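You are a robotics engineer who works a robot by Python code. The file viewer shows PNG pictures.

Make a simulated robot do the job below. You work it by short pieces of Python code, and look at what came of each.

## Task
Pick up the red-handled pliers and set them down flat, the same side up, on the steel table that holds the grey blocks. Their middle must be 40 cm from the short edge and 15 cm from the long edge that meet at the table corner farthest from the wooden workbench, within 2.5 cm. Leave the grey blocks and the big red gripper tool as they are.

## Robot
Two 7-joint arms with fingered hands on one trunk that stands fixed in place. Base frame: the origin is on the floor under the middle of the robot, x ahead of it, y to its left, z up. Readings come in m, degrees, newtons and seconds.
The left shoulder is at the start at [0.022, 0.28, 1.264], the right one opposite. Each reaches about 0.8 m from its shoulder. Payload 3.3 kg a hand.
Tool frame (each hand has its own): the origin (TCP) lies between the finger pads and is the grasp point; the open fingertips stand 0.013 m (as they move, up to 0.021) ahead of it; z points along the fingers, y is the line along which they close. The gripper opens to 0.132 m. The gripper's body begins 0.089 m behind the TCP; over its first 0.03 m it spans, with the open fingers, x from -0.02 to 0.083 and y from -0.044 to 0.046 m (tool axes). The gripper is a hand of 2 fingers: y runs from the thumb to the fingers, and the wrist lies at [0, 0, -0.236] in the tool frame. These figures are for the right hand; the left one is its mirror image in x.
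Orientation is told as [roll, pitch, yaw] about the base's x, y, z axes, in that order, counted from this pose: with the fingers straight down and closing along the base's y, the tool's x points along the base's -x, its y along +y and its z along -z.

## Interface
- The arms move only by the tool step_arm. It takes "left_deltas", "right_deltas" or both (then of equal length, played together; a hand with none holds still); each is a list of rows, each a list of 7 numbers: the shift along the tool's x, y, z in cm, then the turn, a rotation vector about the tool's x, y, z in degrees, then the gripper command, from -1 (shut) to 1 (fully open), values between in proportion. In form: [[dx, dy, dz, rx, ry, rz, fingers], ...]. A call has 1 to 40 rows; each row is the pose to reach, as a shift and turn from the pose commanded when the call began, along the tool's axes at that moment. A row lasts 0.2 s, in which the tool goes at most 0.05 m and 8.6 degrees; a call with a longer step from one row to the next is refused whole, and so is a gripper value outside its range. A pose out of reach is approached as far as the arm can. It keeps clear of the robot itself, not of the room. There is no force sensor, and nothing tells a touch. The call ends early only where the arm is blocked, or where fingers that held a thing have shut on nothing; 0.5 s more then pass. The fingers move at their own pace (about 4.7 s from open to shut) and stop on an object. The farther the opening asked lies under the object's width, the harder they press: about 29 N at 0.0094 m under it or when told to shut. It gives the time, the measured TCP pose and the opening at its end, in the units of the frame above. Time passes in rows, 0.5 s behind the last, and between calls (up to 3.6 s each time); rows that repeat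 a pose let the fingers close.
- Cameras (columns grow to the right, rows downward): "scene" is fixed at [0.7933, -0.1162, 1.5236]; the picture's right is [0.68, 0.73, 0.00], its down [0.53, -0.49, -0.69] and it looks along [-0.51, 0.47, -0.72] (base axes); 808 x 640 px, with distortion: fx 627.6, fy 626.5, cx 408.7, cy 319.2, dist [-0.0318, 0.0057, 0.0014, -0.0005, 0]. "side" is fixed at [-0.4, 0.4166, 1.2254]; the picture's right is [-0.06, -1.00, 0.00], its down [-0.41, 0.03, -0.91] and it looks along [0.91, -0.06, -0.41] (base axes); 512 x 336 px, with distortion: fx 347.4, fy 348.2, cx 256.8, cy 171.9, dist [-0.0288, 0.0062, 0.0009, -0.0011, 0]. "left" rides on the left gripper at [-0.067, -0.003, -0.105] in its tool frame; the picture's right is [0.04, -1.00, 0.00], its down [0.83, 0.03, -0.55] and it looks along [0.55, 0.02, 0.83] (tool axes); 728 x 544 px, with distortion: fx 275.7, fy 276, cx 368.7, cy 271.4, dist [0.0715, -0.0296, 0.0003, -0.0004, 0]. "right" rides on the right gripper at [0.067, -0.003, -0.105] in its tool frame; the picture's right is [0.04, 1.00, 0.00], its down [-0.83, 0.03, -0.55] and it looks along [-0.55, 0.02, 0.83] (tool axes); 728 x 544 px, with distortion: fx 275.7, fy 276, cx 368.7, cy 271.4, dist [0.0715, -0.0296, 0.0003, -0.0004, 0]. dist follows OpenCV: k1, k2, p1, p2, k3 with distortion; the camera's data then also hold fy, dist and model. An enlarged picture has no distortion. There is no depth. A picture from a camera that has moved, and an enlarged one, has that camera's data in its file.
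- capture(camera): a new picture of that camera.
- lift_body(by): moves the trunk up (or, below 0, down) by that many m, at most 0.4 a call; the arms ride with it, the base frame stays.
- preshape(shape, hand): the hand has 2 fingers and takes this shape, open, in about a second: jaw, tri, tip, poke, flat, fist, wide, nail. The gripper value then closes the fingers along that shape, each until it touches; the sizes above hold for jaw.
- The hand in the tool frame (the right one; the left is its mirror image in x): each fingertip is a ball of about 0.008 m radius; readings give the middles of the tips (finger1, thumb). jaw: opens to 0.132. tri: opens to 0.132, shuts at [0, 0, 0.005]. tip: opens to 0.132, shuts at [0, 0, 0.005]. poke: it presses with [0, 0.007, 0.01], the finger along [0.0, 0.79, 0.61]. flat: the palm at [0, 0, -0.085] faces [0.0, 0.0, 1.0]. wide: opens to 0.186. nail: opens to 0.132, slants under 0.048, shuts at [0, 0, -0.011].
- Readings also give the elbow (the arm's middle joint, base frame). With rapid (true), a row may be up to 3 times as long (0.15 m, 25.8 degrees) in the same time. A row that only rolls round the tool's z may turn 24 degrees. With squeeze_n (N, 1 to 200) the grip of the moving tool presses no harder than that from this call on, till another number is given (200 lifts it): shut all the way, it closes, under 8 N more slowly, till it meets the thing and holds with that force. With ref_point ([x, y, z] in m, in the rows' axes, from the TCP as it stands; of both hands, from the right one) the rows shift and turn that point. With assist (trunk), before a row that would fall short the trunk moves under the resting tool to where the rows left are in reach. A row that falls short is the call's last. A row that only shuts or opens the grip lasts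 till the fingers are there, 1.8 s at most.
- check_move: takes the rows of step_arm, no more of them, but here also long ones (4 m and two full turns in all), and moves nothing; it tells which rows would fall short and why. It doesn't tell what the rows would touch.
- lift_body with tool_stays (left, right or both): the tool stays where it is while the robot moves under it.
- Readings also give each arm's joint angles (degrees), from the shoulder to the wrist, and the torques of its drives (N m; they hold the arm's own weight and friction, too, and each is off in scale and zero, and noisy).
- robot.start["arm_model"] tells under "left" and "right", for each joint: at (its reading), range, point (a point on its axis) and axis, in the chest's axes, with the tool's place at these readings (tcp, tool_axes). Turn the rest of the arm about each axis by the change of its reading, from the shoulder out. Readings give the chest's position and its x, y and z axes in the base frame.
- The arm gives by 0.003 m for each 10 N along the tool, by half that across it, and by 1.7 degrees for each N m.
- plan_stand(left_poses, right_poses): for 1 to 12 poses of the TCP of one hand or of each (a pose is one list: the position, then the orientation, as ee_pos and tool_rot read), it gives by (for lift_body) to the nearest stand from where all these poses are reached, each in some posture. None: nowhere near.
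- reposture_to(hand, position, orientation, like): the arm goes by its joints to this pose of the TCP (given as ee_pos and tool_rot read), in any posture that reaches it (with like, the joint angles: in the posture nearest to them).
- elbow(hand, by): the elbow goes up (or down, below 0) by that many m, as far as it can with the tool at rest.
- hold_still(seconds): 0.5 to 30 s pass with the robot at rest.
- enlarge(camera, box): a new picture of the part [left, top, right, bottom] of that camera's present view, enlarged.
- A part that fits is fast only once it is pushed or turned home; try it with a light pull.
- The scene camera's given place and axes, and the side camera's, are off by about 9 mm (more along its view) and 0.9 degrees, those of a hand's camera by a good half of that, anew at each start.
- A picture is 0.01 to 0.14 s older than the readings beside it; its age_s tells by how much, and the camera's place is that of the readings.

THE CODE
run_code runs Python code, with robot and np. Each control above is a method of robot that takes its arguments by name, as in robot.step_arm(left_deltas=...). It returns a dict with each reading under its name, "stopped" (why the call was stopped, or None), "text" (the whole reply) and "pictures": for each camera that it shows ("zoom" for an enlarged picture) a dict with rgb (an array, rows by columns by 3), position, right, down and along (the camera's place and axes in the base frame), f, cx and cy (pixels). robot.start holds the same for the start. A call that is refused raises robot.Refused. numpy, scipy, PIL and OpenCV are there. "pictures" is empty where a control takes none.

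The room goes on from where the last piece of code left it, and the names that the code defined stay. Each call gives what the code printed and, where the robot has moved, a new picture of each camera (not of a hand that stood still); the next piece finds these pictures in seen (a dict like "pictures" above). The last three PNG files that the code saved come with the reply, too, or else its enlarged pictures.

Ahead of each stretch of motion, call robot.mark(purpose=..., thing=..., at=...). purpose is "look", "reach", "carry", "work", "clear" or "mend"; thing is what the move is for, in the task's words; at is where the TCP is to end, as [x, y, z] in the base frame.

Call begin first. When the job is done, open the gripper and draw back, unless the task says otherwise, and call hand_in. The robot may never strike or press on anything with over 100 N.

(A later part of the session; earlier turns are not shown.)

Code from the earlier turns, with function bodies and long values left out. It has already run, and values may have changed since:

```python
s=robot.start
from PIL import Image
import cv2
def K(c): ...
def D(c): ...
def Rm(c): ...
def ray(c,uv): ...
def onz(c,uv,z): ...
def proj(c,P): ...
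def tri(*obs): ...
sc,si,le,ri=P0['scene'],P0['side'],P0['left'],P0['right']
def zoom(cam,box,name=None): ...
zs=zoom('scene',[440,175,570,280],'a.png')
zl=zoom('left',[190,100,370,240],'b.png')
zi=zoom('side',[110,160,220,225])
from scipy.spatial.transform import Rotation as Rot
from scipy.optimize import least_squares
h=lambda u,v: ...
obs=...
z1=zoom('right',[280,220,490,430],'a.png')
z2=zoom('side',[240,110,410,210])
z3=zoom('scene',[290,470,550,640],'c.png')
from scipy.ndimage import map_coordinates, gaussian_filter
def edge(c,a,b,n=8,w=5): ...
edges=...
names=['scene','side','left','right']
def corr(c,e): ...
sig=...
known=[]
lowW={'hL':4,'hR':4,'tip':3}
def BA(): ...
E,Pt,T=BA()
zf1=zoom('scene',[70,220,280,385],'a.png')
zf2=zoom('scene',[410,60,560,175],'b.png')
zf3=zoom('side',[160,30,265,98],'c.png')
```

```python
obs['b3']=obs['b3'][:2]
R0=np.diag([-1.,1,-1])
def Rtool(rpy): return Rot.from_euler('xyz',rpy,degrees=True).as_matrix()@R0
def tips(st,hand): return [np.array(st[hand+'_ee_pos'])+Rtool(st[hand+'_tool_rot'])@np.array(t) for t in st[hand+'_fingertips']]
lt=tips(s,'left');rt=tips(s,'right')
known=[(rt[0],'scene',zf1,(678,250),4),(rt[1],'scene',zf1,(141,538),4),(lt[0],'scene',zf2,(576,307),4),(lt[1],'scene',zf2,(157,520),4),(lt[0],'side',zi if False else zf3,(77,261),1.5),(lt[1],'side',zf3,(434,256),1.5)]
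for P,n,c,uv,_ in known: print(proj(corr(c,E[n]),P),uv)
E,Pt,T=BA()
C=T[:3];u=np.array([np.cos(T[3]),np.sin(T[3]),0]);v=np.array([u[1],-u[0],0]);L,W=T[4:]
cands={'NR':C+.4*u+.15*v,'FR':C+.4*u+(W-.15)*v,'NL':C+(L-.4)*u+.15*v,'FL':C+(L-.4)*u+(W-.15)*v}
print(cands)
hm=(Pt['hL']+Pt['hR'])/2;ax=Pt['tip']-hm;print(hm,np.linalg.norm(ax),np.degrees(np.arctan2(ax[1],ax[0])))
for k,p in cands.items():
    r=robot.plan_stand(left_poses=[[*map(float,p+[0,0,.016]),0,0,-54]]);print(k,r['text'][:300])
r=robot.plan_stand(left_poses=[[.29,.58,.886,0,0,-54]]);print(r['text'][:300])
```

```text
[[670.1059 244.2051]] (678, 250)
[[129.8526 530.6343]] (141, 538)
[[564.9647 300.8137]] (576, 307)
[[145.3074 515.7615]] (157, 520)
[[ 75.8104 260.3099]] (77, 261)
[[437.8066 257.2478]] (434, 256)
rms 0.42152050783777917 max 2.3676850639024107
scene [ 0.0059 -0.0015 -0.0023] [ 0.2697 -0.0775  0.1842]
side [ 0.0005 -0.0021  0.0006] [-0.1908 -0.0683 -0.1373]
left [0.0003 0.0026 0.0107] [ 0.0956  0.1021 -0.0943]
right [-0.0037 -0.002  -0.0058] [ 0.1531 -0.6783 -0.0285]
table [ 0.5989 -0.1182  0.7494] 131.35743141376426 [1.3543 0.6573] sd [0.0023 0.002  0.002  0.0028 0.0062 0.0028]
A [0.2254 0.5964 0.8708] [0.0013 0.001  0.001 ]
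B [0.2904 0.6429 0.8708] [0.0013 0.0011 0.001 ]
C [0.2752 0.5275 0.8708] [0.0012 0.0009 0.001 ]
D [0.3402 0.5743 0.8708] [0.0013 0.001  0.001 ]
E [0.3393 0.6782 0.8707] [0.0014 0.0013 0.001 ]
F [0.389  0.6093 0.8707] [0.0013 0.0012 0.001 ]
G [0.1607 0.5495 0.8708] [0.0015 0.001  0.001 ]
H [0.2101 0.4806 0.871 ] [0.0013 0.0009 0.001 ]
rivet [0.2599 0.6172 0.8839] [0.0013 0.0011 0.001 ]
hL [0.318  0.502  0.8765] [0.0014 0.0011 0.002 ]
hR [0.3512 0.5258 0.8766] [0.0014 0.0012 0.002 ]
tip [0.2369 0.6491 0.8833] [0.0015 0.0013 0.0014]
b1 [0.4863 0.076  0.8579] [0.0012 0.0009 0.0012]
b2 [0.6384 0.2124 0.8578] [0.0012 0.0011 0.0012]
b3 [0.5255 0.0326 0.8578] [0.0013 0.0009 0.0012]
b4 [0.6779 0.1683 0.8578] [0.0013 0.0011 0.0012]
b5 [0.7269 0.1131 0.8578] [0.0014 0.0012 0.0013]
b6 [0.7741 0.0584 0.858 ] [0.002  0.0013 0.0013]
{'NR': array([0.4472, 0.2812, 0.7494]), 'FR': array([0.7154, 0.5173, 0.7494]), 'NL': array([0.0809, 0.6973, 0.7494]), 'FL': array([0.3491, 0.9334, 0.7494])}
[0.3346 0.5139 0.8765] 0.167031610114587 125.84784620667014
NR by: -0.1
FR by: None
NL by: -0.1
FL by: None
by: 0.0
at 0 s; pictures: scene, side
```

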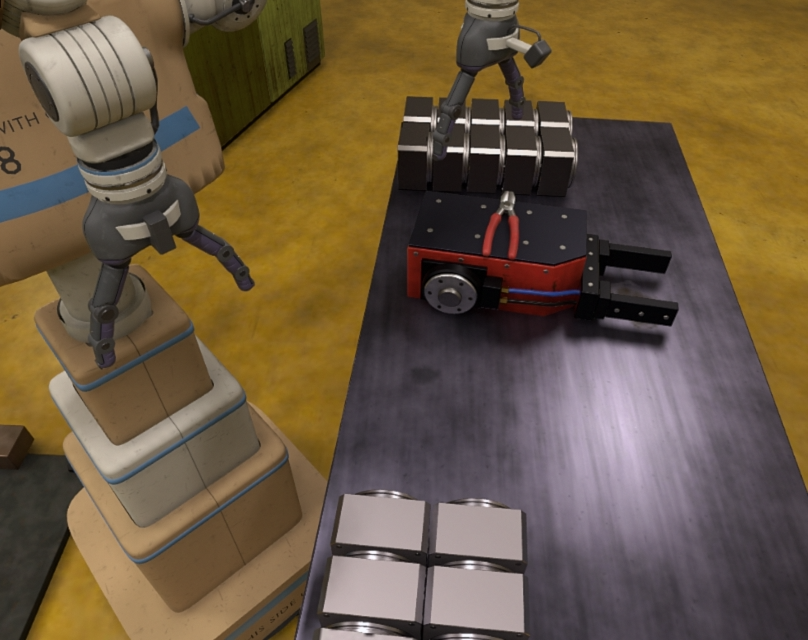

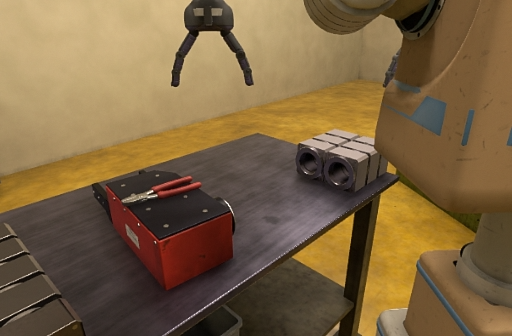

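```python
a_=ax.copy();a_[2]=0;a_/=np.linalg.norm(a_);b_=np.array([a_[1],-a_[0],0])
def ortho(c,O,a,b,z,ra=(-.11,.11),rb=(-.05,.05),k=5000,grid=.01):
    A,B=np.meshgrid(np.arange(ra[0],ra[1],1/k),np.arange(rb[0],rb[1],1/k))
    G=np.array([O[0],O[1],z])+A.reshape(-1,1)*a+B.reshape(-1,1)*b
    uv=proj(c,G).reshape(*A.shape,2).astype(np.float32)
    w=cv2.remap(c['rgb'],uv[...,0],uv[...,1],cv2.INTER_LINEAR).copy()
    for x in np.arange(-1,1,grid):
        for y in np.arange(-1,1,grid):
            if ra[0]<=x<=ra[1] and rb[0]<=y<=rb[1]:
                cv2.circle(w,(int(round((x-ra[0])*k)),int(round((y-rb[0])*k))),4 if abs(x)+abs(y)<1e-6 else 1,(0,255,0),-1)
    return w
O=(hm-.007*a_+Pt['tip'])/2;print(O)
w1=ortho(corr(zl,E['left']),O,a_,b_,.8775);w2=ortho(corr(zs,E['scene']),O,a_,b_,.8775)
Image.fromarray(np.vstack([w1,w2])).save('a.png')
```

```text
[0.2878 0.5787 0.8799]
at 0 s; pictures: a.png
```

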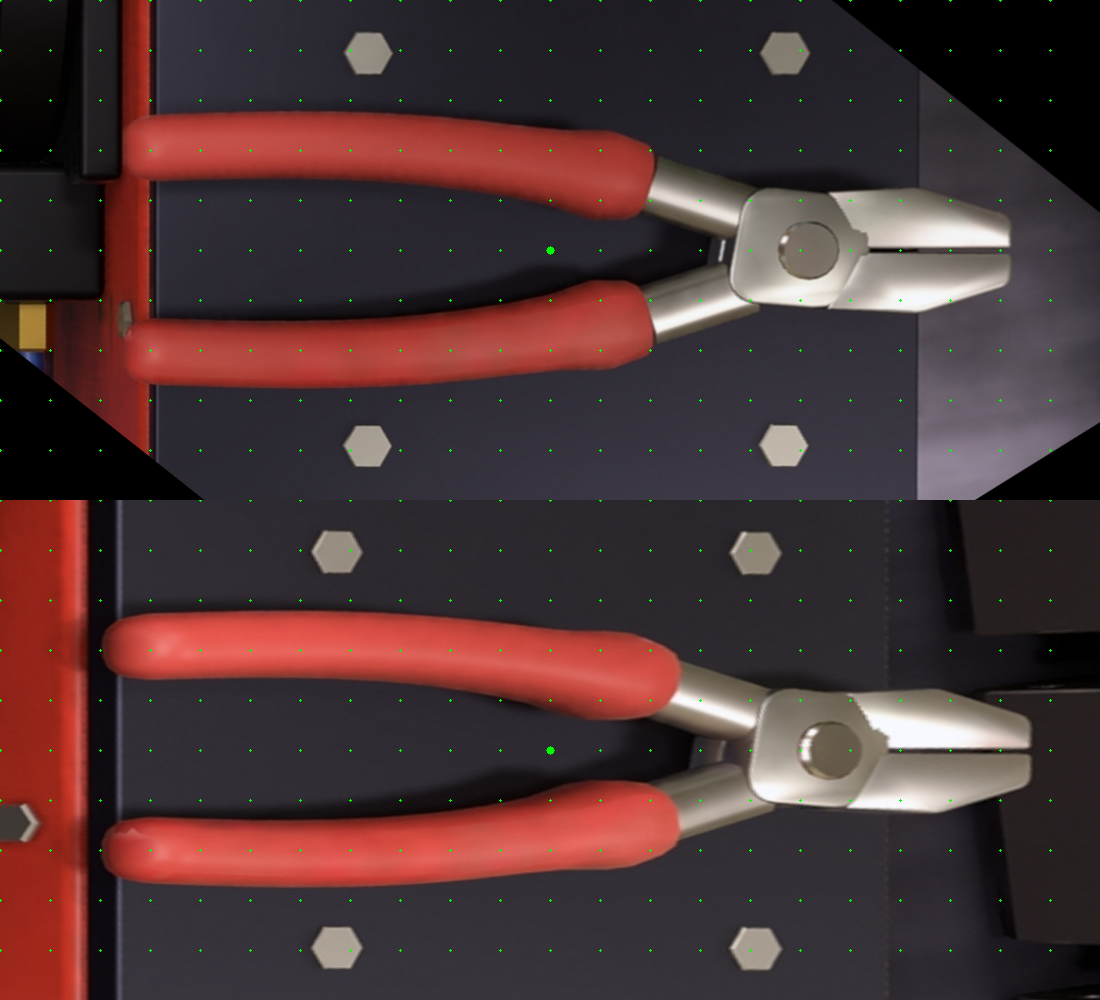

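```python
mid0=O+.003*a_;Gp=O+.005*a_;yaw=np.degrees(np.arctan2(a_[1],a_[0]))-180;print(mid0,Gp,yaw)
cmd={'p':np.array(s['left_ee_pos']),'R':Rtool(s['left_tool_rot'])}
def rows_for(poses,base=None):
    b=base or cmd;out=[]
    for p,R,g in poses:
        out.append([*map(float,100*b['R'].T@(np.array(p)-b['p'])),*map(float,Rot.from_matrix(b['R'].T@R).as_rotvec(degrees=True)),float(g)])
    return out
def seg(p0,R0_,g0,p1,R1,g1,n,ease=True):
    rv=Rot.from_matrix(R0_.T@R1).as_rotvec();o=[]
    for i in range(1,n+1):
        t=i/n;f=t*t*(3-2*t) if ease else t
        o.append((np.array(p0)+f*(np.array(p1)-np.array(p0)),R0_@Rot.from_rotvec(f*rv).as_matrix(),g0+t*(g1-g0)))
    return o
gv=lambda w:2*w/.132-1
for y in (yaw,yaw+180):
    Rg=Rtool([0,0,y]);p1=np.array([Gp[0],Gp[1],1.08])
    ps=seg(cmd['p'],cmd['R'],1,p1,Rg,0,18,False)+seg(p1,Rg,0,[Gp[0],Gp[1],.985],Rg,0,3,False)+seg([Gp[0],Gp[1],1.04],Rg,0,[.447,.281,1.03],Rg,0,8,False)+seg([.447,.281,1.03],Rg,0,[.447,.281,.865],Rg,0,5,False)
    print(y,robot.check_move(left_deltas=rows_for(ps))['text'])
```

```text
[0.286  0.5811 0.8799] [0.2849 0.5827 0.8799] -54.15215379332986
-54.15215379332986 left hand would fall short: row 10, 11, 12, 13, 14, 15, 16, 17, 18, 19, 20, 21, 22, 23, 24, 25, 26, 27, 28, 29, 30, 31, 32, 33, 34 (row 10: joint 2, 7 at its end (1 is at the shoulder); short by 0.003 m and 1.0 degrees; another posture of the arm reaches the last pose; with assist the robot looks for a place from which the rows are in reach)
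left fingertips at the last pose, as now bent (base frame): [[0.507, 0.323, 0.862], [0.386, 0.235, 0.862]]
125.84784620667014 left hand would fall short: row 29, 30, 31, 32, 33, 34 (row 29: joint 1, 2, 5 at its end (1 is at the shoulder); short by 0.027 m and 0.0 degrees; another posture of the arm reaches the last pose; with assist the robot looks for a place from which the rows are in reach)
left fingertips at the last pose, as now bent (base frame): [[0.387, 0.236, 0.862], [0.508, 0.323, 0.862]]
at 0 s; pictures: scene, side
```

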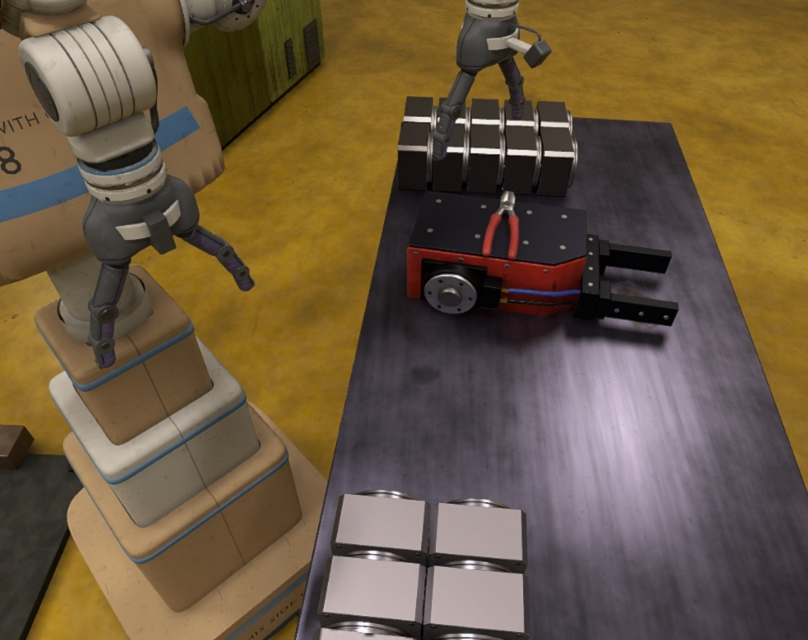

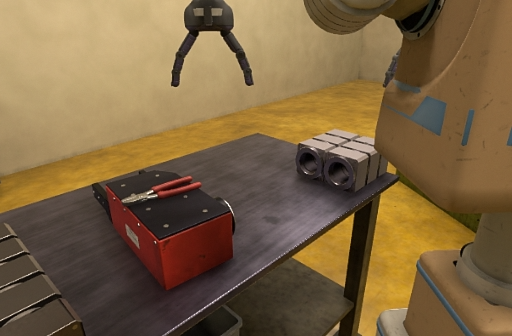

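```python
AM=s['arm_model']
def fk(q,hand='left',dz=0,st=s):
    m=AM[hand];R=np.eye(3);t=np.zeros(3);pts=[]
    for i in range(7):
        p=np.array(m['point'][i]);a=np.array(m['axis'][i]);a=a/np.linalg.norm(a)
        pts.append(R@p+t)
        Ri=Rot.from_rotvec(a*np.radians(q[i]-m['at'][i])).as_matrix()
        t=t+R@(p-Ri@p);R=R@Ri
    Cx=np.array(st['chest axes']).T;c=np.array(st['chest position'])+[0,0,dz]
    return c+Cx@(R@np.array(m['tcp'])+t),Cx@R@np.array(m['tool_axes']).T,[c+Cx@p for p in pts]
def ik(p,R,q0,hand='left',dz=0,w=1e-5):
    rg=np.array(AM[hand]['range'])
    def f(q):
        a,b,_=fk(q,hand,dz);return np.r_[a-p,.3*Rot.from_matrix(b@R.T).as_rotvec(),w*(q-q0)]
    so=least_squares(f,np.clip(q0,rg[:,0]+.1,rg[:,1]-.1),bounds=(rg[:,0],rg[:,1]),max_nfev=60);return so.x,np.linalg.norm(so.fun[:6])
q0=np.array(s['left_joint angles']);print(fk(q0)[:2])
rg=np.array(AM['left']['range']);rng=np.random.default_rng(0)
np.set_printoptions(linewidth=200)
def sols(p,y,dz,n=25,hand='left'):
    o=[]
    for i in range(n):
        q,e=ik(np.array(p),Rtool([0,0,y]),q0 if i==0 else rng.uniform(rg[:,0],rg[:,1]),hand,dz)
        if e<.001:o.append(q)
    o.sort(key=lambda q:(q[2]>-30,q[0]));last=None
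    print('--',p,y,dz)
    for q in o:
        if last is None or abs(q-last).max()>8: print(q.round(0),'elbow',fk(q,hand,dz)[2][3].round(2),'margin',np.minimum(q-rg[:,0],rg[:,1]-q).min().round(0));last=q
sols([.285,.583,1.08],-54,0);sols([.285,.583,.89],-54,-.1);sols([.447,.281,.77],-54,-.1);sols([.447,.281,.77],-54,-.2);sols([.285,.583,.89],126,-.1)
```

```text
(array([0.3154, 0.4557, 1.1132]), array([[-1.    ,  0.0007,  0.0029],
       [ 0.0007,  1.    ,  0.0008],
       [-0.0029,  0.0008, -1.0001]]))
-- [0.285, 0.583, 1.08] -54 0
[-14. 116.   9.  89. -84.  26. 132.] elbow [0.08 0.54 1.39] margin 0.0
[-13. 136. -19.  96. -48.  40. 146.] elbow [0.09 0.49 1.45] margin 11.0
[-12. 132. -14.  95. -56.  38. 142.] elbow [0.09 0.5  1.44] margin 15.0
[ 117.   14.   90.   89.   84.   26. -158.] elbow [0.27 0.38 1.39] margin 0.0
[ 122.   13.   95.   91.   76.   30. -161.] elbow [0.26 0.37 1.41] margin 8.0
[ 137.   15.  112.   96.   48.   40. -172.] elbow [0.22 0.38 1.45] margin 0.0
[152.  22. 131. 100.  12.  45. 172.] elbow [0.16 0.41 1.48] margin 0.0
[155.  25. 135. 100.   2.  45. 168.] elbow [0.15 0.42 1.49] margin 4.0
[162.  33. 147.  99. -21.  44. 158.] elbow [0.12 0.45 1.48] margin 0.0
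-- [0.285, 0.583, 0.89] -54 -0.1
[-36. 147. -39. 100.   3.  32. 168.] elbow [0.18 0.45 1.34] margin 0.0
[-33. 102.  28.  90. -84.  10. 132.] elbow [0.08 0.56 1.21] margin 0.0
[-21. 121. -10.  96. -52.  25. 144.] elbow [0.1  0.53 1.29] margin 26.0
[-21. 114.   0.  94. -65.  20. 139.] elbow [0.09 0.55 1.26] margin 19.0
[-21. 118.  -7.  96. -57.  23. 142.] elbow [0.1  0.54 1.28] margin 27.0
[ 102.   15.   94.   90.   83.   11. -159.] elbow [0.29 0.38 1.21] margin 1.0
[ 123.   19.  117.   97.   49.   26. -172.] elbow [0.26 0.4  1.29] margin 0.0
[140.  30. 136. 100.  12.  32. 172.] elbow [0.2  0.44 1.34] margin 0.0
[149.  38. 147. 100. -10.  32. 163.] elbow [0.16 0.47 1.34] margin 0.0
-- [0.447, 0.281, 0.77] -54 -0.1
[ 77.  28. -85.  67. -84. -11. 164.] elbow [0.28 0.39 1.1 ] margin 0.0
[ 82.  28. -96.  70. -78.  -4. 168.] elbow [0.29 0.39 1.12] margin 4.0
[  87.   28. -108.   73.  -71.    3.  172.] elbow [0.29 0.39 1.14] margin 0.0
[ 104.   18. -147.   81.  -39.   20. -168.] elbow [0.3  0.35 1.21] margin 0.0
[  30.    1.   -1.   84.    3. -114.   34.] elbow [0.19 0.28 0.92] margin 1.0
[  30.   -2.    6.   84.  -12. -114.   43.] elbow [0.19 0.27 0.92] margin 1.0
[  30.    3.   -6.   84.   13. -114.   28.] elbow [0.19 0.29 0.92] margin 1.0
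[  31.   -4.    9.   84.  -19. -114.   47.] elbow [0.19 0.27 0.93] margin 1.0
[  31.    5.  -12.   83.   26. -115.   20.] elbow [0.19 0.3  0.93] margin 0.0
[  32.   -5.   14.   83.  -29. -115.   53.] elbow [0.2  0.26 0.93] margin 0.0
[  32.    6.  -14.   83.   29. -115.   18.] elbow [0.2  0.3  0.93] margin 0.0
[ 101.  -21.  137.   79.   48.   17. -115.] elbow [0.3  0.19 1.19] margin 2.0
-- [0.447, 0.281, 0.77] -54 -0.2
[ 116.   23. -136.   87.  -55.   25. -172.] elbow [0.28 0.38 1.16] margin 0.0
[ 120.   19. -147.   89.  -44.   28. -166.] elbow [0.28 0.36 1.18] margin 0.0
[ 116.  -23.  136.   87.   55.   25. -116.] elbow [0.28 0.18 1.16] margin 0.0
-- [0.285, 0.583, 0.89] 126 -0.1
[-34. 145. -37. 100.  -2.  32. -14.] elbow [0.17 0.46 1.34] margin 2.0
[-24. 130. -20.  98. -35.  29. -28.] elbow [0.12 0.51 1.32] margin 17.0
[-24. 108.  10.  92. -74.  16. -44.] elbow [0.09 0.56 1.24] margin 10.0
[-22. 123. -12.  97. -49.  26. -34.] elbow [0.11 0.53 1.29] margin 24.0
[-21. 115.  -2.  94. -63.  21. -40.] elbow [0.09 0.54 1.27] margin 21.0
[101.  15.  93.  90.  84.  10.  21.] elbow [0.29 0.38 1.21] margin 0.0
[114.  16. 107.  94.  65.  20.  14.] elbow [0.28 0.39 1.26] margin 19.0
[131.  23. 126.  99.  33.  29.   1.] elbow [0.23 0.41 1.32] margin 21.0
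[149.  38. 147. 100. -10.  32. -17.] elbow [0.16 0.47 1.34] margin 0.0
at 0 s; pictures: none, as the robot has not moved
```

```python
def Rt(y,t): return Rtool([0,0,y])@Rot.from_rotvec([0,t,0],degrees=True).as_matrix()
from scipy.optimize import minimize
def best(p,R,qs,dz):
    p=np.array(p)
    def f(q):
        a,b,_=fk(q,'left',dz);m=np.minimum(q-rg[:,0],rg[:,1]-q)
        return np.r_[a-p,.3*Rot.from_matrix(b@R.T).as_rotvec(),2e-3*np.exp(-m/10)]
    so=least_squares(f,np.clip(qs,rg[:,0]+.1,rg[:,1]-.1),bounds=(rg[:,0],rg[:,1]),max_nfev=80);q=so.x
    return q.round(0),round(np.linalg.norm(so.fun[:6]),4),np.minimum(q-rg[:,0],rg[:,1]-q).min().round(0)
print('present family, yaw -54')
for t in (-30,-15,0,15,30): print(t,Rt(-54,t)[:,2].round(2),best([.285,.583,.89],Rt(-54,t),np.array([-30,140,-30,100,0,30,-165.]),-.1))
print('present family, yaw 126')
for t in (-25,-15,15,25):
    print(t,Rt(126,t)[:,2].round(2),best([.285,.583,.89],Rt(126,t),np.array([-22,123,-12,97,-49,26,-34.]),-.1))
    for y in (90,126,160): print('     place',y,best([.447,.281,.77],Rt(y,t),np.array([-40,135,-12,90,-49,26,-34.]),-.1),best([.447,.281,.92],Rt(y,t),np.array([-40,135,-12,90,-49,26,-34.]),-.1))
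print('family 2, yaw -54')
for t in (-15,-8,0,8,15):
    print(t,Rt(-54,t)[:,2].round(2),best([.285,.583,.89],Rt(-54,t),np.array([114,16,107,94,65,20,-160.]),-.1))
    for y in (-54,-20,20): print('     place',y,best([.447,.281,.77],Rt(y,t),np.array([101,-15,130,79,48,17,-115.]),-.1),best([.447,.281,.85],Rt(y,t),np.array([101,-15,130,79,48,17,-115.]),-.1))
q1=np.array([122,13,95,91,76,30,-161.])
for f in np.linspace(0,1,9):
    a,b,pts=fk(q0+f*(q1-q0));print(a.round(2),b[:,2].round(2),pts[3].round(2))
```

```text
present family, yaw -54
-30 [ 0.29 -0.4  -0.87] (array([ -53.,  130.,  -61.,   73.,   74.,   35., -167.]), np.float64(0.0001), np.float64(5.0))
-15 [ 0.15 -0.21 -0.97] (array([ -56.,  147.,  -66.,   87.,   64.,   28., -171.]), np.float64(0.0003), np.float64(0.0))
0 [ 0.  0. -1.] (array([ -53.,  147.,  -54.,   82.,   41.,   40., -172.]), np.float64(0.0437), np.float64(0.0))
15 [-0.15  0.21 -0.97] (array([ -39.,  147.,   -7.,  117.,  -40.,    9., -172.]), np.float64(0.0858), np.float64(0.0))
30 [-0.29  0.4  -0.87] (array([ -48.,  147.,    5.,  115.,  -59.,    7., -172.]), np.float64(0.0691), np.float64(0.0))
present family, yaw 126
-25 [-0.25  0.34 -0.91] (array([-46., 134.,  11.,  96., -68.,  16., -23.]), np.float64(0.0), np.float64(13.0))
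     place 90 (array([-66., 147.,  42., 108., -59.,  -2., -23.]), np.float64(0.1315), np.float64(0.0)) (array([-66., 147.,  65., 103., -84.,   5., -25.]), np.float64(0.0902), np.float64(0.0))
     place 126 (array([-66., 147.,  42., 101., -59.,  12.,   9.]), np.float64(0.1463), np.float64(0.0)) (array([-66., 147.,  63.,  95., -84.,  17.,   3.]), np.float64(0.1104), np.float64(0.0))
     place 160 (array([-66., 147.,  38.,  95., -53.,  25.,  39.]), np.float64(0.1414), np.float64(0.0)) (array([-66., 147.,  62.,  87., -84.,  29.,  29.]), np.float64(0.106), np.float64(0.0))
-15 [-0.15  0.21 -0.97] (array([-37., 128.,   5.,  97., -62.,  18., -28.]), np.float64(0.0), np.float64(19.0))
     place 90 (array([-66., 147.,  40., 105., -51.,   2., -24.]), np.float64(0.1024), np.float64(0.0)) (array([-66., 147.,  68.,  99., -84.,  10., -28.]), np.float64(0.0578), np.float64(0.0))
     place 126 (array([-66., 147.,  39., 101., -52.,  11.,   9.]), np.float64(0.1124), np.float64(0.0)) (array([-66., 147.,  66.,  93., -84.,  17.,   2.]), np.float64(0.0716), np.float64(0.0))
     place 160 (array([-66., 147.,  37.,  97., -48.,  20.,  41.]), np.float64(0.1092), np.float64(0.0)) (array([-66., 147.,  64.,  87., -82.,  25.,  30.]), np.float64(0.0697), np.float64(0.0))
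15 [ 0.15 -0.21 -0.97] (array([ -6., 114., -24.,  91., -47.,  34., -45.]), np.float64(0.0), np.float64(33.0))
     place 90 (array([-66., 147.,  24.,  95., -19.,  20., -27.]), np.float64(0.0446), np.float64(0.0)) (array([-60., 144.,  48.,  87., -54.,  34., -36.]), np.float64(0.0001), np.float64(3.0))
     place 126 (array([-66., 147.,  23., 101., -18.,   8.,  10.]), np.float64(0.0308), np.float64(0.0)) (array([-57., 140.,  48., 100., -50.,  20.,   7.]), np.float64(0.0), np.float64(7.0))
     place 160 (array([-66., 147.,  27., 106., -25.,  -4.,  45.]), np.float64(0.034), np.float64(0.0)) (array([-57., 141.,  52., 107., -56.,   8.,  46.]), np.float64(0.0), np.float64(6.0))
25 [ 0.25 -0.34 -0.91] (array([  3., 110., -34.,  86., -42.,  43., -49.]), np.float64(0.0), np.float64(37.0))
     place 90 (array([-66., 147.,  15.,  92.,  -4.,  27., -24.]), np.float64(0.0435), np.float64(0.0)) (array([-58., 141.,  39.,  87., -38.,  42., -34.]), np.float64(0.0), np.float64(6.0))
     place 126 (array([-66., 147.,  14., 101.,  -1.,   5.,   9.]), np.float64(0.021), np.float64(0.0)) (array([-52., 133.,  38., 106., -35.,  17.,   7.]), np.float64(0.0), np.float64(14.0))
     place 160 (array([-66., 147.,  20., 111., -12., -15.,  43.]), np.float64(0.0239), np.float64(0.0)) (array([-53., 136.,  45., 117., -46.,  -4.,  48.]), np.float64(0.0), np.float64(11.0))
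family 2, yaw -54
-15 [ 0.15 -0.21 -0.97] (array([ 117.,   31.,  109.,   85.,   75.,   23., -167.]), np.float64(0.0001), np.float64(5.0))
     place -54 (array([ 100.,  -15.,  135.,   88.,   56.,   -1., -126.]), np.float64(0.0), np.float64(8.0)) (array([ 114.,  -16.,  137.,   96.,   59.,    7., -129.]), np.float64(0.0), np.float64(7.0))
     place -20 (array([105., -21., 142.,  97.,  43.,  -7., -93.]), np.float64(0.0001), np.float64(2.0)) (array([119., -22., 143., 105.,  46.,   1., -97.]), np.float64(0.0001), np.float64(1.0))
     place 20 (array([106., -23., 147.,  96.,  31.,  -2., -51.]), np.float64(0.019), np.float64(0.0)) (array([120., -23., 147., 103.,  36.,   6., -55.]), np.float64(0.0235), np.float64(0.0))
-8 [ 0.08 -0.11 -0.99] (array([ 114.,   24.,  106.,   89.,   73.,   20., -166.]), np.float64(0.0), np.float64(6.0))
     place -54 (array([ 102.,  -18.,  137.,   85.,   51.,    7., -121.]), np.float64(0.0), np.float64(5.0)) (array([ 115.,  -19.,  139.,   92.,   54.,   15., -124.]), np.float64(0.0), np.float64(4.0))
     place -20 (array([104., -21., 141.,  90.,  44.,   4., -89.]), np.float64(0.0001), np.float64(2.0)) (array([118., -22., 142.,  98.,  46.,  12., -92.]), np.float64(0.0001), np.float64(1.0))
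     place 20 (array([106., -23., 147.,  92.,  34.,   7., -48.]), np.float64(0.0007), np.float64(0.0)) (array([120., -23., 147.,  98.,  38.,  15., -51.]), np.float64(0.0057), np.float64(0.0))
0 [ 0.  0. -1.] (array([ 110.,   16.,  103.,   93.,   70.,   18., -163.]), np.float64(0.0), np.float64(9.0))
     place -54 (array([ 102.,  -20.,  139.,   80.,   47.,   17., -116.]), np.float64(0.0001), np.float64(3.0)) (array([ 115.,  -21.,  140.,   87.,   50.,   24., -119.]), np.float64(0.0001), np.float64(2.0))
     place -20 (array([102., -20., 139.,  80.,  47.,  17., -82.]), np.float64(0.0001), np.float64(3.0)) (array([115., -21., 140.,  87.,  50.,  24., -85.]), np.float64(0.0001), np.float64(2.0))
     place 20 (array([102., -20., 139.,  80.,  47.,  17., -42.]), np.float64(0.0001), np.float64(3.0)) (array([115., -21., 140.,  87.,  50.,  24., -45.]), np.float64(0.0001), np.float64(2.0))
8 [-0.08  0.11 -0.99] (array([ 106.,    8.,  101.,   96.,   67.,   17., -160.]), np.float64(0.0), np.float64(12.0))
     place -54 (array([ 100.,  -22.,  139.,   72.,   44.,   28., -110.]), np.float64(0.0001), np.float64(1.0)) (array([ 113.,  -23.,  141.,   80.,   48.,   34., -113.]), np.float64(0.0001), np.float64(0.0))
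     place -20 (array([ 96., -18., 134.,  64.,  56.,  29., -70.]), np.float64(0.0), np.float64(5.0)) (array([109., -19., 136.,  73.,  58.,  35., -74.]), np.float64(0.0001), np.float64(4.0))
     place 20 (array([ 95., -14., 131.,  61.,  62.,  26., -29.]), np.float64(0.0), np.float64(9.0)) (array([108., -16., 134.,  71.,  65.,  32., -33.]), np.float64(0.0), np.float64(7.0))
15 [-0.15  0.21 -0.97] (array([ 103.,    2.,  100.,   97.,   64.,   17., -157.]), np.float64(0.0), np.float64(15.0))
     place -54 (array([  96.,  -22.,  137.,   63.,   46.,   38., -103.]), np.float64(0.0001), np.float64(1.0)) (array([ 110.,  -23.,  143.,   73.,   45.,   44., -109.]), np.float64(0.0002), np.float64(0.0))
     place -20 (array([ 88.,  -9., 133.,  37.,  69.,  44., -52.]), np.float64(0.0), np.float64(14.0)) (array([102., -13., 135.,  53.,  70.,  47., -58.]), np.float64(0.0), np.float64(10.0))
     place 20 (array([ 88.,  -1., 140.,  33.,  73.,  43., -14.]), np.float64(0.0001), np.float64(7.0)) (array([102.,  -5., 139.,  50.,  75.,  45., -19.]), np.float64(0.0001), np.float64(8.0))
[0.32 0.46 1.11] [ 0.  0. -1.] [0.1  0.49 1.45]
[0.42 0.36 1.27] [ 0.58 -0.42 -0.7 ] [0.04 0.53 1.41]
[0.38 0.33 1.52] [ 0.72 -0.7   0.01] [0.02 0.56 1.35]
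[0.16 0.38 1.7 ] [ 0.29 -0.71  0.64] [0.03 0.57 1.28]
[-0.1   0.5   1.68] [-0.42 -0.47  0.78] [0.08 0.56 1.24]
[-0.24  0.63  1.47] [-0.93 -0.13  0.35] [0.15 0.54 1.23]
[-0.18  0.72  1.21] [-0.94  0.13 -0.33] [0.22 0.5  1.26]
[0.05 0.7  1.06] [-0.51  0.18 -0.84] [0.26 0.44 1.33]
[0.29 0.58 1.08] [ 0.    0.01 -1.  ] [0.26 0.37 1.41]
at 0 s; pictures: none, as the robot has not moved
```

```python
Gp=O+.006*a_
def chk(ps): return robot.check_move(left_deltas=rows_for(ps))['text'].split('\n')[0][:230]
for t in (15,25):
  for dz in (-.1,-.2,-.3):
    for y in (126,180,210):
        Rg=Rt(126,t);Rp=Rt(y,t);d1=max(dz,-.12)
        ps=[([.30,.53,1.09],Rt(63,t/2),0),([Gp[0],Gp[1],1.07],Rg,0),([Gp[0],Gp[1],.89-d1],Rg,0),([Gp[0],Gp[1],.94-d1],Rg,0),([.38,.42,.93-d1],Rt((126+y)/2,t),0),([.447,.281,.85-dz],Rp,0),([.447,.281,.77-dz],Rp,0)]
        print(t,dz,y,chk(ps))
print('family 3')
for t in (0,15,25):
    for y in (126,180,210): print(t,y,best([.447,.281,.77],Rt(y,t),np.array([82,28,-96,70,-70,-4,0.]),-.1),best([.447,.281,.88],Rt(y,t),np.array([82,28,-96,70,-70,-4,0.]),-.1))
    print('  grasp',best([.285,.583,.89],Rt(126,t),np.array([82,70,-96,70,-70,-4,0.]),-.1))
```

```text
15 -0.1 126 left hand would fall short: row 7 (row 7: joint 1, 2 at its end (1 is at the shoulder); short by 0.043 m and 0.0 degrees; another posture of the arm reaches the last pose; with assist the robot looks for a place from which the row
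15 -0.1 180 left hand would fall short: row 7 (row 7: joint 1, 2 at its end (1 is at the shoulder); short by 0.081 m and 0.0 degrees; another posture of the arm reaches the last pose; with assist the robot looks for a place from which the row
15 -0.1 210 left hand would fall short: row 6, 7 (row 6: joint 1, 2 at its end (1 is at the shoulder); short by 0.072 m and 129.0 degrees; another posture of the arm reaches the last pose; with assist the robot looks for a place from which th
15 -0.2 126 every row is in reach
15 -0.2 180 every row is in reach
15 -0.2 210 left hand would fall short: row 6, 7 (row 6: joint 2, 5 at its end (1 is at the shoulder); short by 0.064 m and 129.0 degrees; another posture of the arm reaches the last pose; with assist the robot looks for a place from which th
15 -0.3 126 every row is in reach
15 -0.3 180 every row is in reach
15 -0.3 210 left hand would fall short: row 6, 7 (row 6: joint 2, 5 at its end (1 is at the shoulder); short by 0.089 m and 150.0 degrees; another posture of the arm reaches the last pose; with assist the robot looks for a place from which th
25 -0.1 126 left hand would fall short: row 7 (row 7: joint 1, 2 at its end (1 is at the shoulder); short by 0.021 m and 0.0 degrees; another posture of the arm reaches the last pose; with assist the robot looks for a place from which the row
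25 -0.1 180 every row is in reach
25 -0.1 210 left hand would fall short: row 6, 7 (row 6: joint 3, 7 at its end (1 is at the shoulder); short by 0.045 m and 84.0 degrees; another posture of the arm reaches the last pose; with assist the robot looks for a place from which the
25 -0.2 126 every row is in reach
25 -0.2 180 every row is in reach
25 -0.2 210 left hand would fall short: row 6, 7 (row 6: joint 3, 7 at its end (1 is at the shoulder); short by 0.043 m and 90.0 degrees; another posture of the arm reaches the last pose; with assist the robot looks for a place from which the
25 -0.3 126 every row is in reach
25 -0.3 180 every row is in reach
25 -0.3 210 left hand would fall short: row 6, 7 (row 6: joint 3, 7 at its end (1 is at the shoulder); short by 0.058 m and 100.0 degrees; another posture of the arm reaches the last pose; with assist the robot looks for a place from which th
family 3
0 126 (array([  94.,   25., -122.,   76.,  -61.,   10.,   -1.]), np.float64(0.0), np.float64(23.0)) (array([ 113.,   26., -127.,   85.,  -65.,   22.,    4.]), np.float64(0.0), np.float64(19.0))
0 180 (array([  94.,   25., -122.,   76.,  -61.,   10.,   53.]), np.float64(0.0), np.float64(23.0)) (array([ 113.,   26., -127.,   85.,  -65.,   22.,   58.]), np.float64(0.0), np.float64(19.0))
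0 210 (array([  94.,   25., -122.,   76.,  -61.,   10.,   83.]), np.float64(0.0), np.float64(23.0)) (array([ 113.,   26., -127.,   85.,  -65.,   22.,   88.]), np.float64(0.0), np.float64(19.0))
  grasp (array([ 142.,   78., -147.,   88.,  -84.,   10.,  -48.]), np.float64(0.0051), np.float64(0.0))
15 126 (array([  89.,   43., -112.,   89.,  -52.,    1.,   -8.]), np.float64(0.0), np.float64(32.0)) (array([ 110.,   44., -119.,   98.,  -58.,   12.,    2.]), np.float64(0.0), np.float64(26.0))
15 180 (array([  92.,   36., -117.,   97.,  -56.,  -15.,   59.]), np.float64(0.0), np.float64(28.0)) (array([ 114.,   36., -123.,  106.,  -61.,   -1.,   68.]), np.float64(0.0), np.float64(23.0))
15 210 (array([  95.,   27., -122.,   93.,  -61.,  -13.,   96.]), np.float64(0.0), np.float64(23.0)) (array([ 115.,   27., -127.,  103.,  -64.,    1.,  103.]), np.float64(0.0), np.float64(20.0))
  grasp (array([ -6., 114., -24.,  91., -47.,  34., -45.]), np.float64(0.0), np.float64(33.0))
25 126 (array([  80.,   52., -103.,   93.,  -45.,   -1.,  -15.]), np.float64(0.0), np.float64(39.0)) (array([ 104.,   54., -112.,  103.,  -52.,    7.,   -3.]), np.float64(0.0), np.float64(32.0))
25 180 (array([  83.,   43., -107.,  106.,  -56.,  -33.,   56.]), np.float64(0.0), np.float64(28.0)) (array([ 112.,   41., -121.,  117.,  -60.,  -17.,   72.]), np.float64(0.0), np.float64(24.0))
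25 210 (array([  94.,   24., -125.,  100.,  -63.,  -27.,  106.]), np.float64(0.0), np.float64(21.0)) (array([ 116.,   23., -129.,  112.,  -66.,  -11.,  114.]), np.float64(0.0), np.float64(18.0))
  grasp (array([  6., 107., -33.,  84., -49.,  41., -53.]), np.float64(0.0), np.float64(35.0))
at 0 s; pictures: scene, side
```

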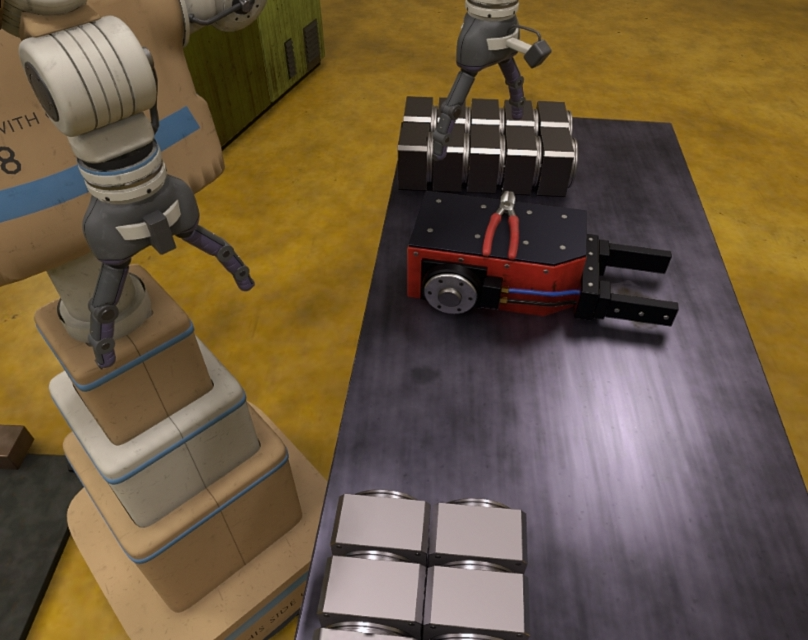

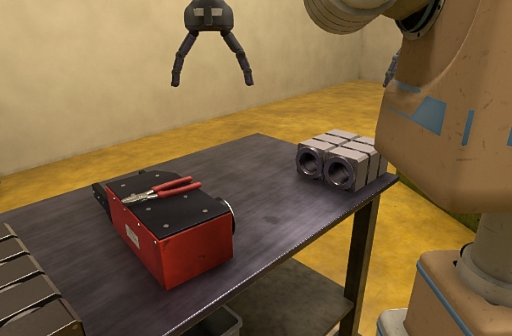

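```python
cmdR={'p':np.array(s['right_ee_pos']),'R':Rtool(s['right_tool_rot'])}
def camat(c0,b,p,R):
    M=R@b['R'].T;d=dict(c0);d['position']=p+M@(c0['position']-b['p'])
    for k in('right','down','along'):d[k]=M@c0[k]
    return d
for y,t in ((45,-10),(55,-12),(65,-12),(75,-12)):
    R=Rt(y,t);c=camat(ri,cmdR,cmdR['p'],R)
    print(y,t,R[:,2].round(2),c['along'].round(2),[proj(c,np.array(p))[0].round().tolist() for p in ([1.4,2.8,.85],[.6,3.4,.85],[-.2,4.2,.85],[.6,3.4,0],[.447,.281,.75],[.318,.46,1.2])])
    print(robot.check_move(right_deltas=rows_for([(cmdR['p'],R,1)],cmdR))['text'][:160])
```

```text
45 -10 [ 0.12  0.12 -0.98] [ 0.47  0.5  -0.72] [[514.0, 511.0], [651.0, 509.0], [762.0, 492.0], [589.0, 395.0], [424.0, 249.0], [698.0, 572.0]]
every row is in reach
right fingertips at the last pose, as now bent (base frame): [[0.293, 0.059, 1.094], [0.398, -0.045, 1.093]]
55 -12 [ 0.12  0.17 -0.98] [ 0.39  0.6  -0.7 ] [[443.0, 496.0], [560.0, 500.0], [667.0, 503.0], [521.0, 395.0], [400.0, 247.0], [611.0, 571.0]]
every row is in reach
right fingertips at the last pose, as now bent (base frame): [[0.285, 0.05, 1.094], [0.406, -0.035, 1.093]]
65 -12 [ 0.09  0.19 -0.98] [ 0.28  0.66 -0.7 ] [[381.0, 496.0], [487.0, 502.0], [579.0, 509.0], [464.0, 402.0], [376.0, 249.0], [536.0, 572.0]]
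every row is in reach
right fingertips at the last pose, as now bent (base frame): [[0.278, 0.039, 1.094], [0.412, -0.024, 1.093]]
75 -12 [ 0.05  0.2  -0.98] [ 0.16  0.7  -0.7 ] [[319.0, 495.0], [421.0, 502.0], [502.0, 511.0], [411.0, 406.0], [351.0, 248.0], [469.0, 571.0]]
every row is in reach
right fingertips at the last pose, as now bent (base frame): [[0.274, 0.027, 1.094], [0.417, -0.012, 1.093]]
at 0 s; pictures: scene, side
```

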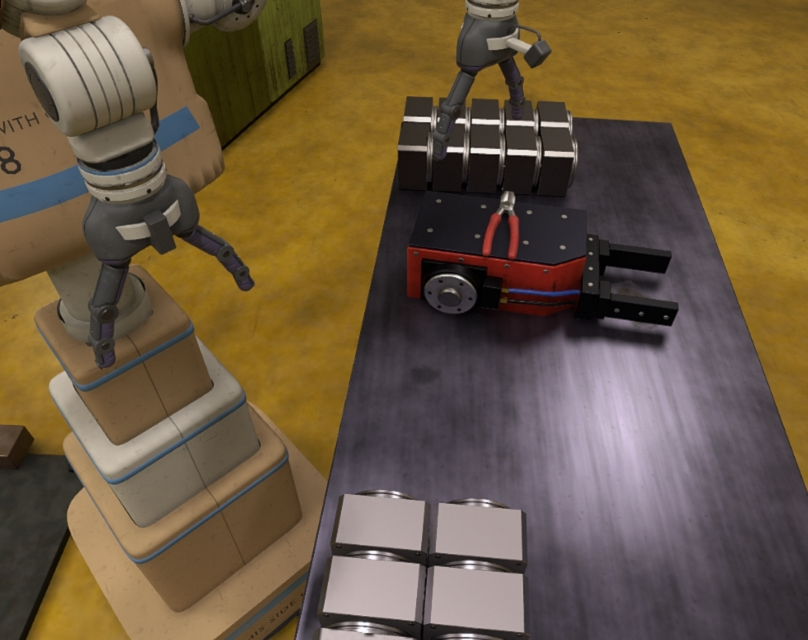

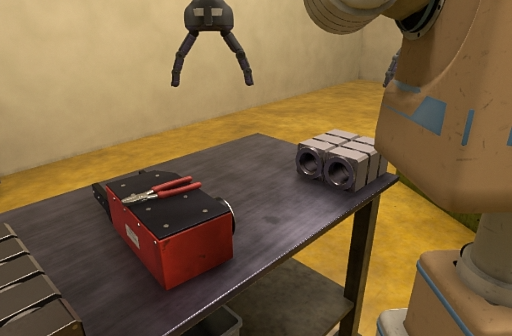

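```python
Rl=Rt(78,-15)
rows=rows_for(seg(cmdR['p'],cmdR['R'],1,cmdR['p'],Rl,1,15),cmdR)
print(robot.check_move(right_deltas=rows)['text'][:100])
robot.mark(purpose='look',thing='wooden workbench',at=[float(x) for x in cmdR['p']])
r=robot.step_arm(right_deltas=rows);print(r['text']);cmdR['R']=Rl;st1=r
```

```text
every row is in reach
right fingertips at the last pose, as now bent (base frame): [[0.273, 0.023, 1
t: 4.0
left_ee_pos: [0.3178, 0.4593, 1.1099]
left_tool_rot: [-0.1, 0.1, 0.0]
left_width: 0.1321
left_shape: jaw
left_fingertips: [[-0.0002, 0.0736, 0.005], [0.0, -0.0756, 0.0056]]
left_joint angles: [-15.3, 132.9, 14.6, 110.1, -67.7, 35.7, -140.8]
left_joint torques: [7.61, 7.81, 3.6, -2.8, 0.15, 0.08, -0.03]
left_elbow: [0.1037, 0.4896, 1.4527]
right_ee_pos: [0.3448, 0.0085, 1.0982]
right_tool_rot: [0.3, -15.2, 78.0]
right_width: 0.1319
right_shape: jaw
right_fingertips: [[0.0004, 0.074, 0.0052], [-0.0004, -0.0749, 0.0041]]
right_joint angles: [128.1, 3.6, -107.6, 102.1, -51.0, 26.8, 29.6]
right_joint torques: [10.68, 4.27, 4.36, -4.23, 0.24, -0.16, -0.17]
right_elbow: [0.259, -0.271, 1.4339]
right joints allow a turn about the tool's z of: [150.0, -220.0]
trunk travel left (down, up): [-0.545, 0.216]
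chest position: [0.0066, 0.0011, 1.2633]
chest axes: [[0.9999, 0.0, -0.0145], [0.0, 1.0, -0.0018], [0.0145, 0.0018, 0.9999]]
at 4 s; pictures: scene, right, side
```

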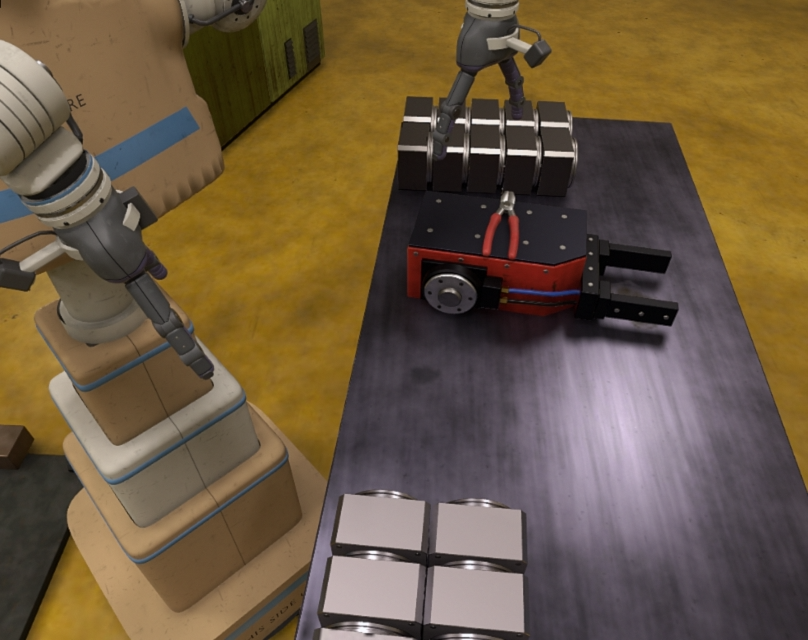

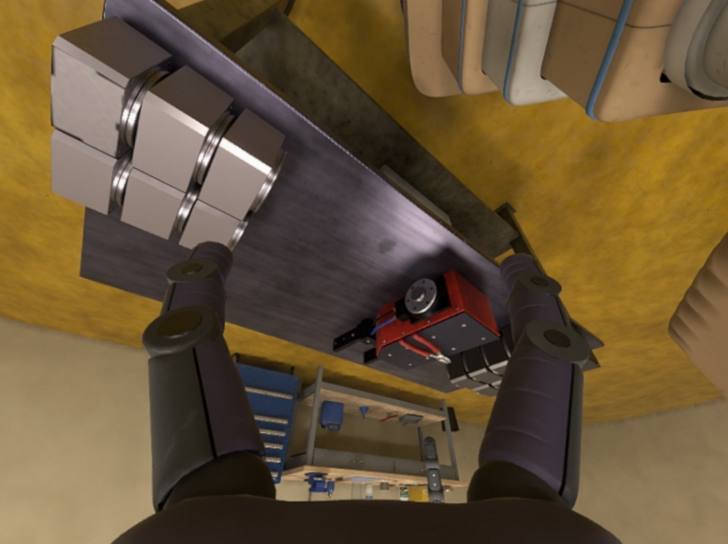

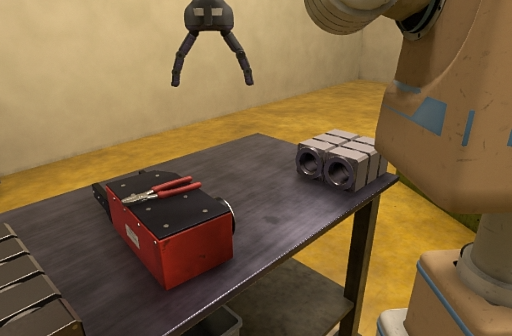

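```python
ri2=seen['right']
zw=zoom('right',[270,350,480,510]);Image.fromarray(zw['rgb']).rotate(180).save('a.png')
f1=onz(corr(ri2,E['right']),(321,367),0);f2=onz(corr(ri2,E['right']),(444,401),0);wb=(f1+f2)/2;print(f1,f2)
for k,p in {'NR':C,'FR':C+W*v,'NL':C+L*u,'FL':C+L*u+W*v}.items():print(k,p,[round(float(np.linalg.norm((p-f)[:2])),2) for f in (f1,wb,f2)])
z4=zoom('right',[40,0,300,250],'b.png');z5=zoom('right',[360,260,510,375],'c.png')
for k in Pt: print(k,proj(corr(z4 if k[0]=='b' else z5,E['right']),Pt[k]).round(1))
print(proj(corr(z4,E['right']),C))
```

```text
[1.2902 2.6942 0.    ] [-0.0427  4.0634  0.    ]
NR [ 0.5989 -0.1182  0.7494] [2.9, 3.5, 4.23]
FR [1.0923 0.3162 0.7494] [2.39, 3.1, 3.92]
NL [-0.296   0.8984  0.7494] [2.4, 2.65, 3.18]
FL [0.1974 1.3327 0.7494] [1.75, 2.09, 2.74]
A [[448.  422.7]]
B [[325.6 467.1]]
C [[355.3 369.4]]
D [[230.7 420.1]]
E [[242.4 497.4]]
F [[146.5 454.1]]
G [[585.5 372.3]]
H [[497.3 311.8]]
rivet [[385.5 466.7]]
hL [[268.7 362.3]]
hR [[204.1 389.8]]
tip [[425.4 486.6]]
b1 [[574.8 381.7]]
b2 [[467.4 565.1]]
b3 [[473.5 320.6]]
b4 [[385.5 531.1]]
b5 [[267.8 481.7]]
b6 [[131.4 423.7]]
[[244.0405 -55.0209]]
at 4 s; pictures: a.png, b.png, c.png
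```

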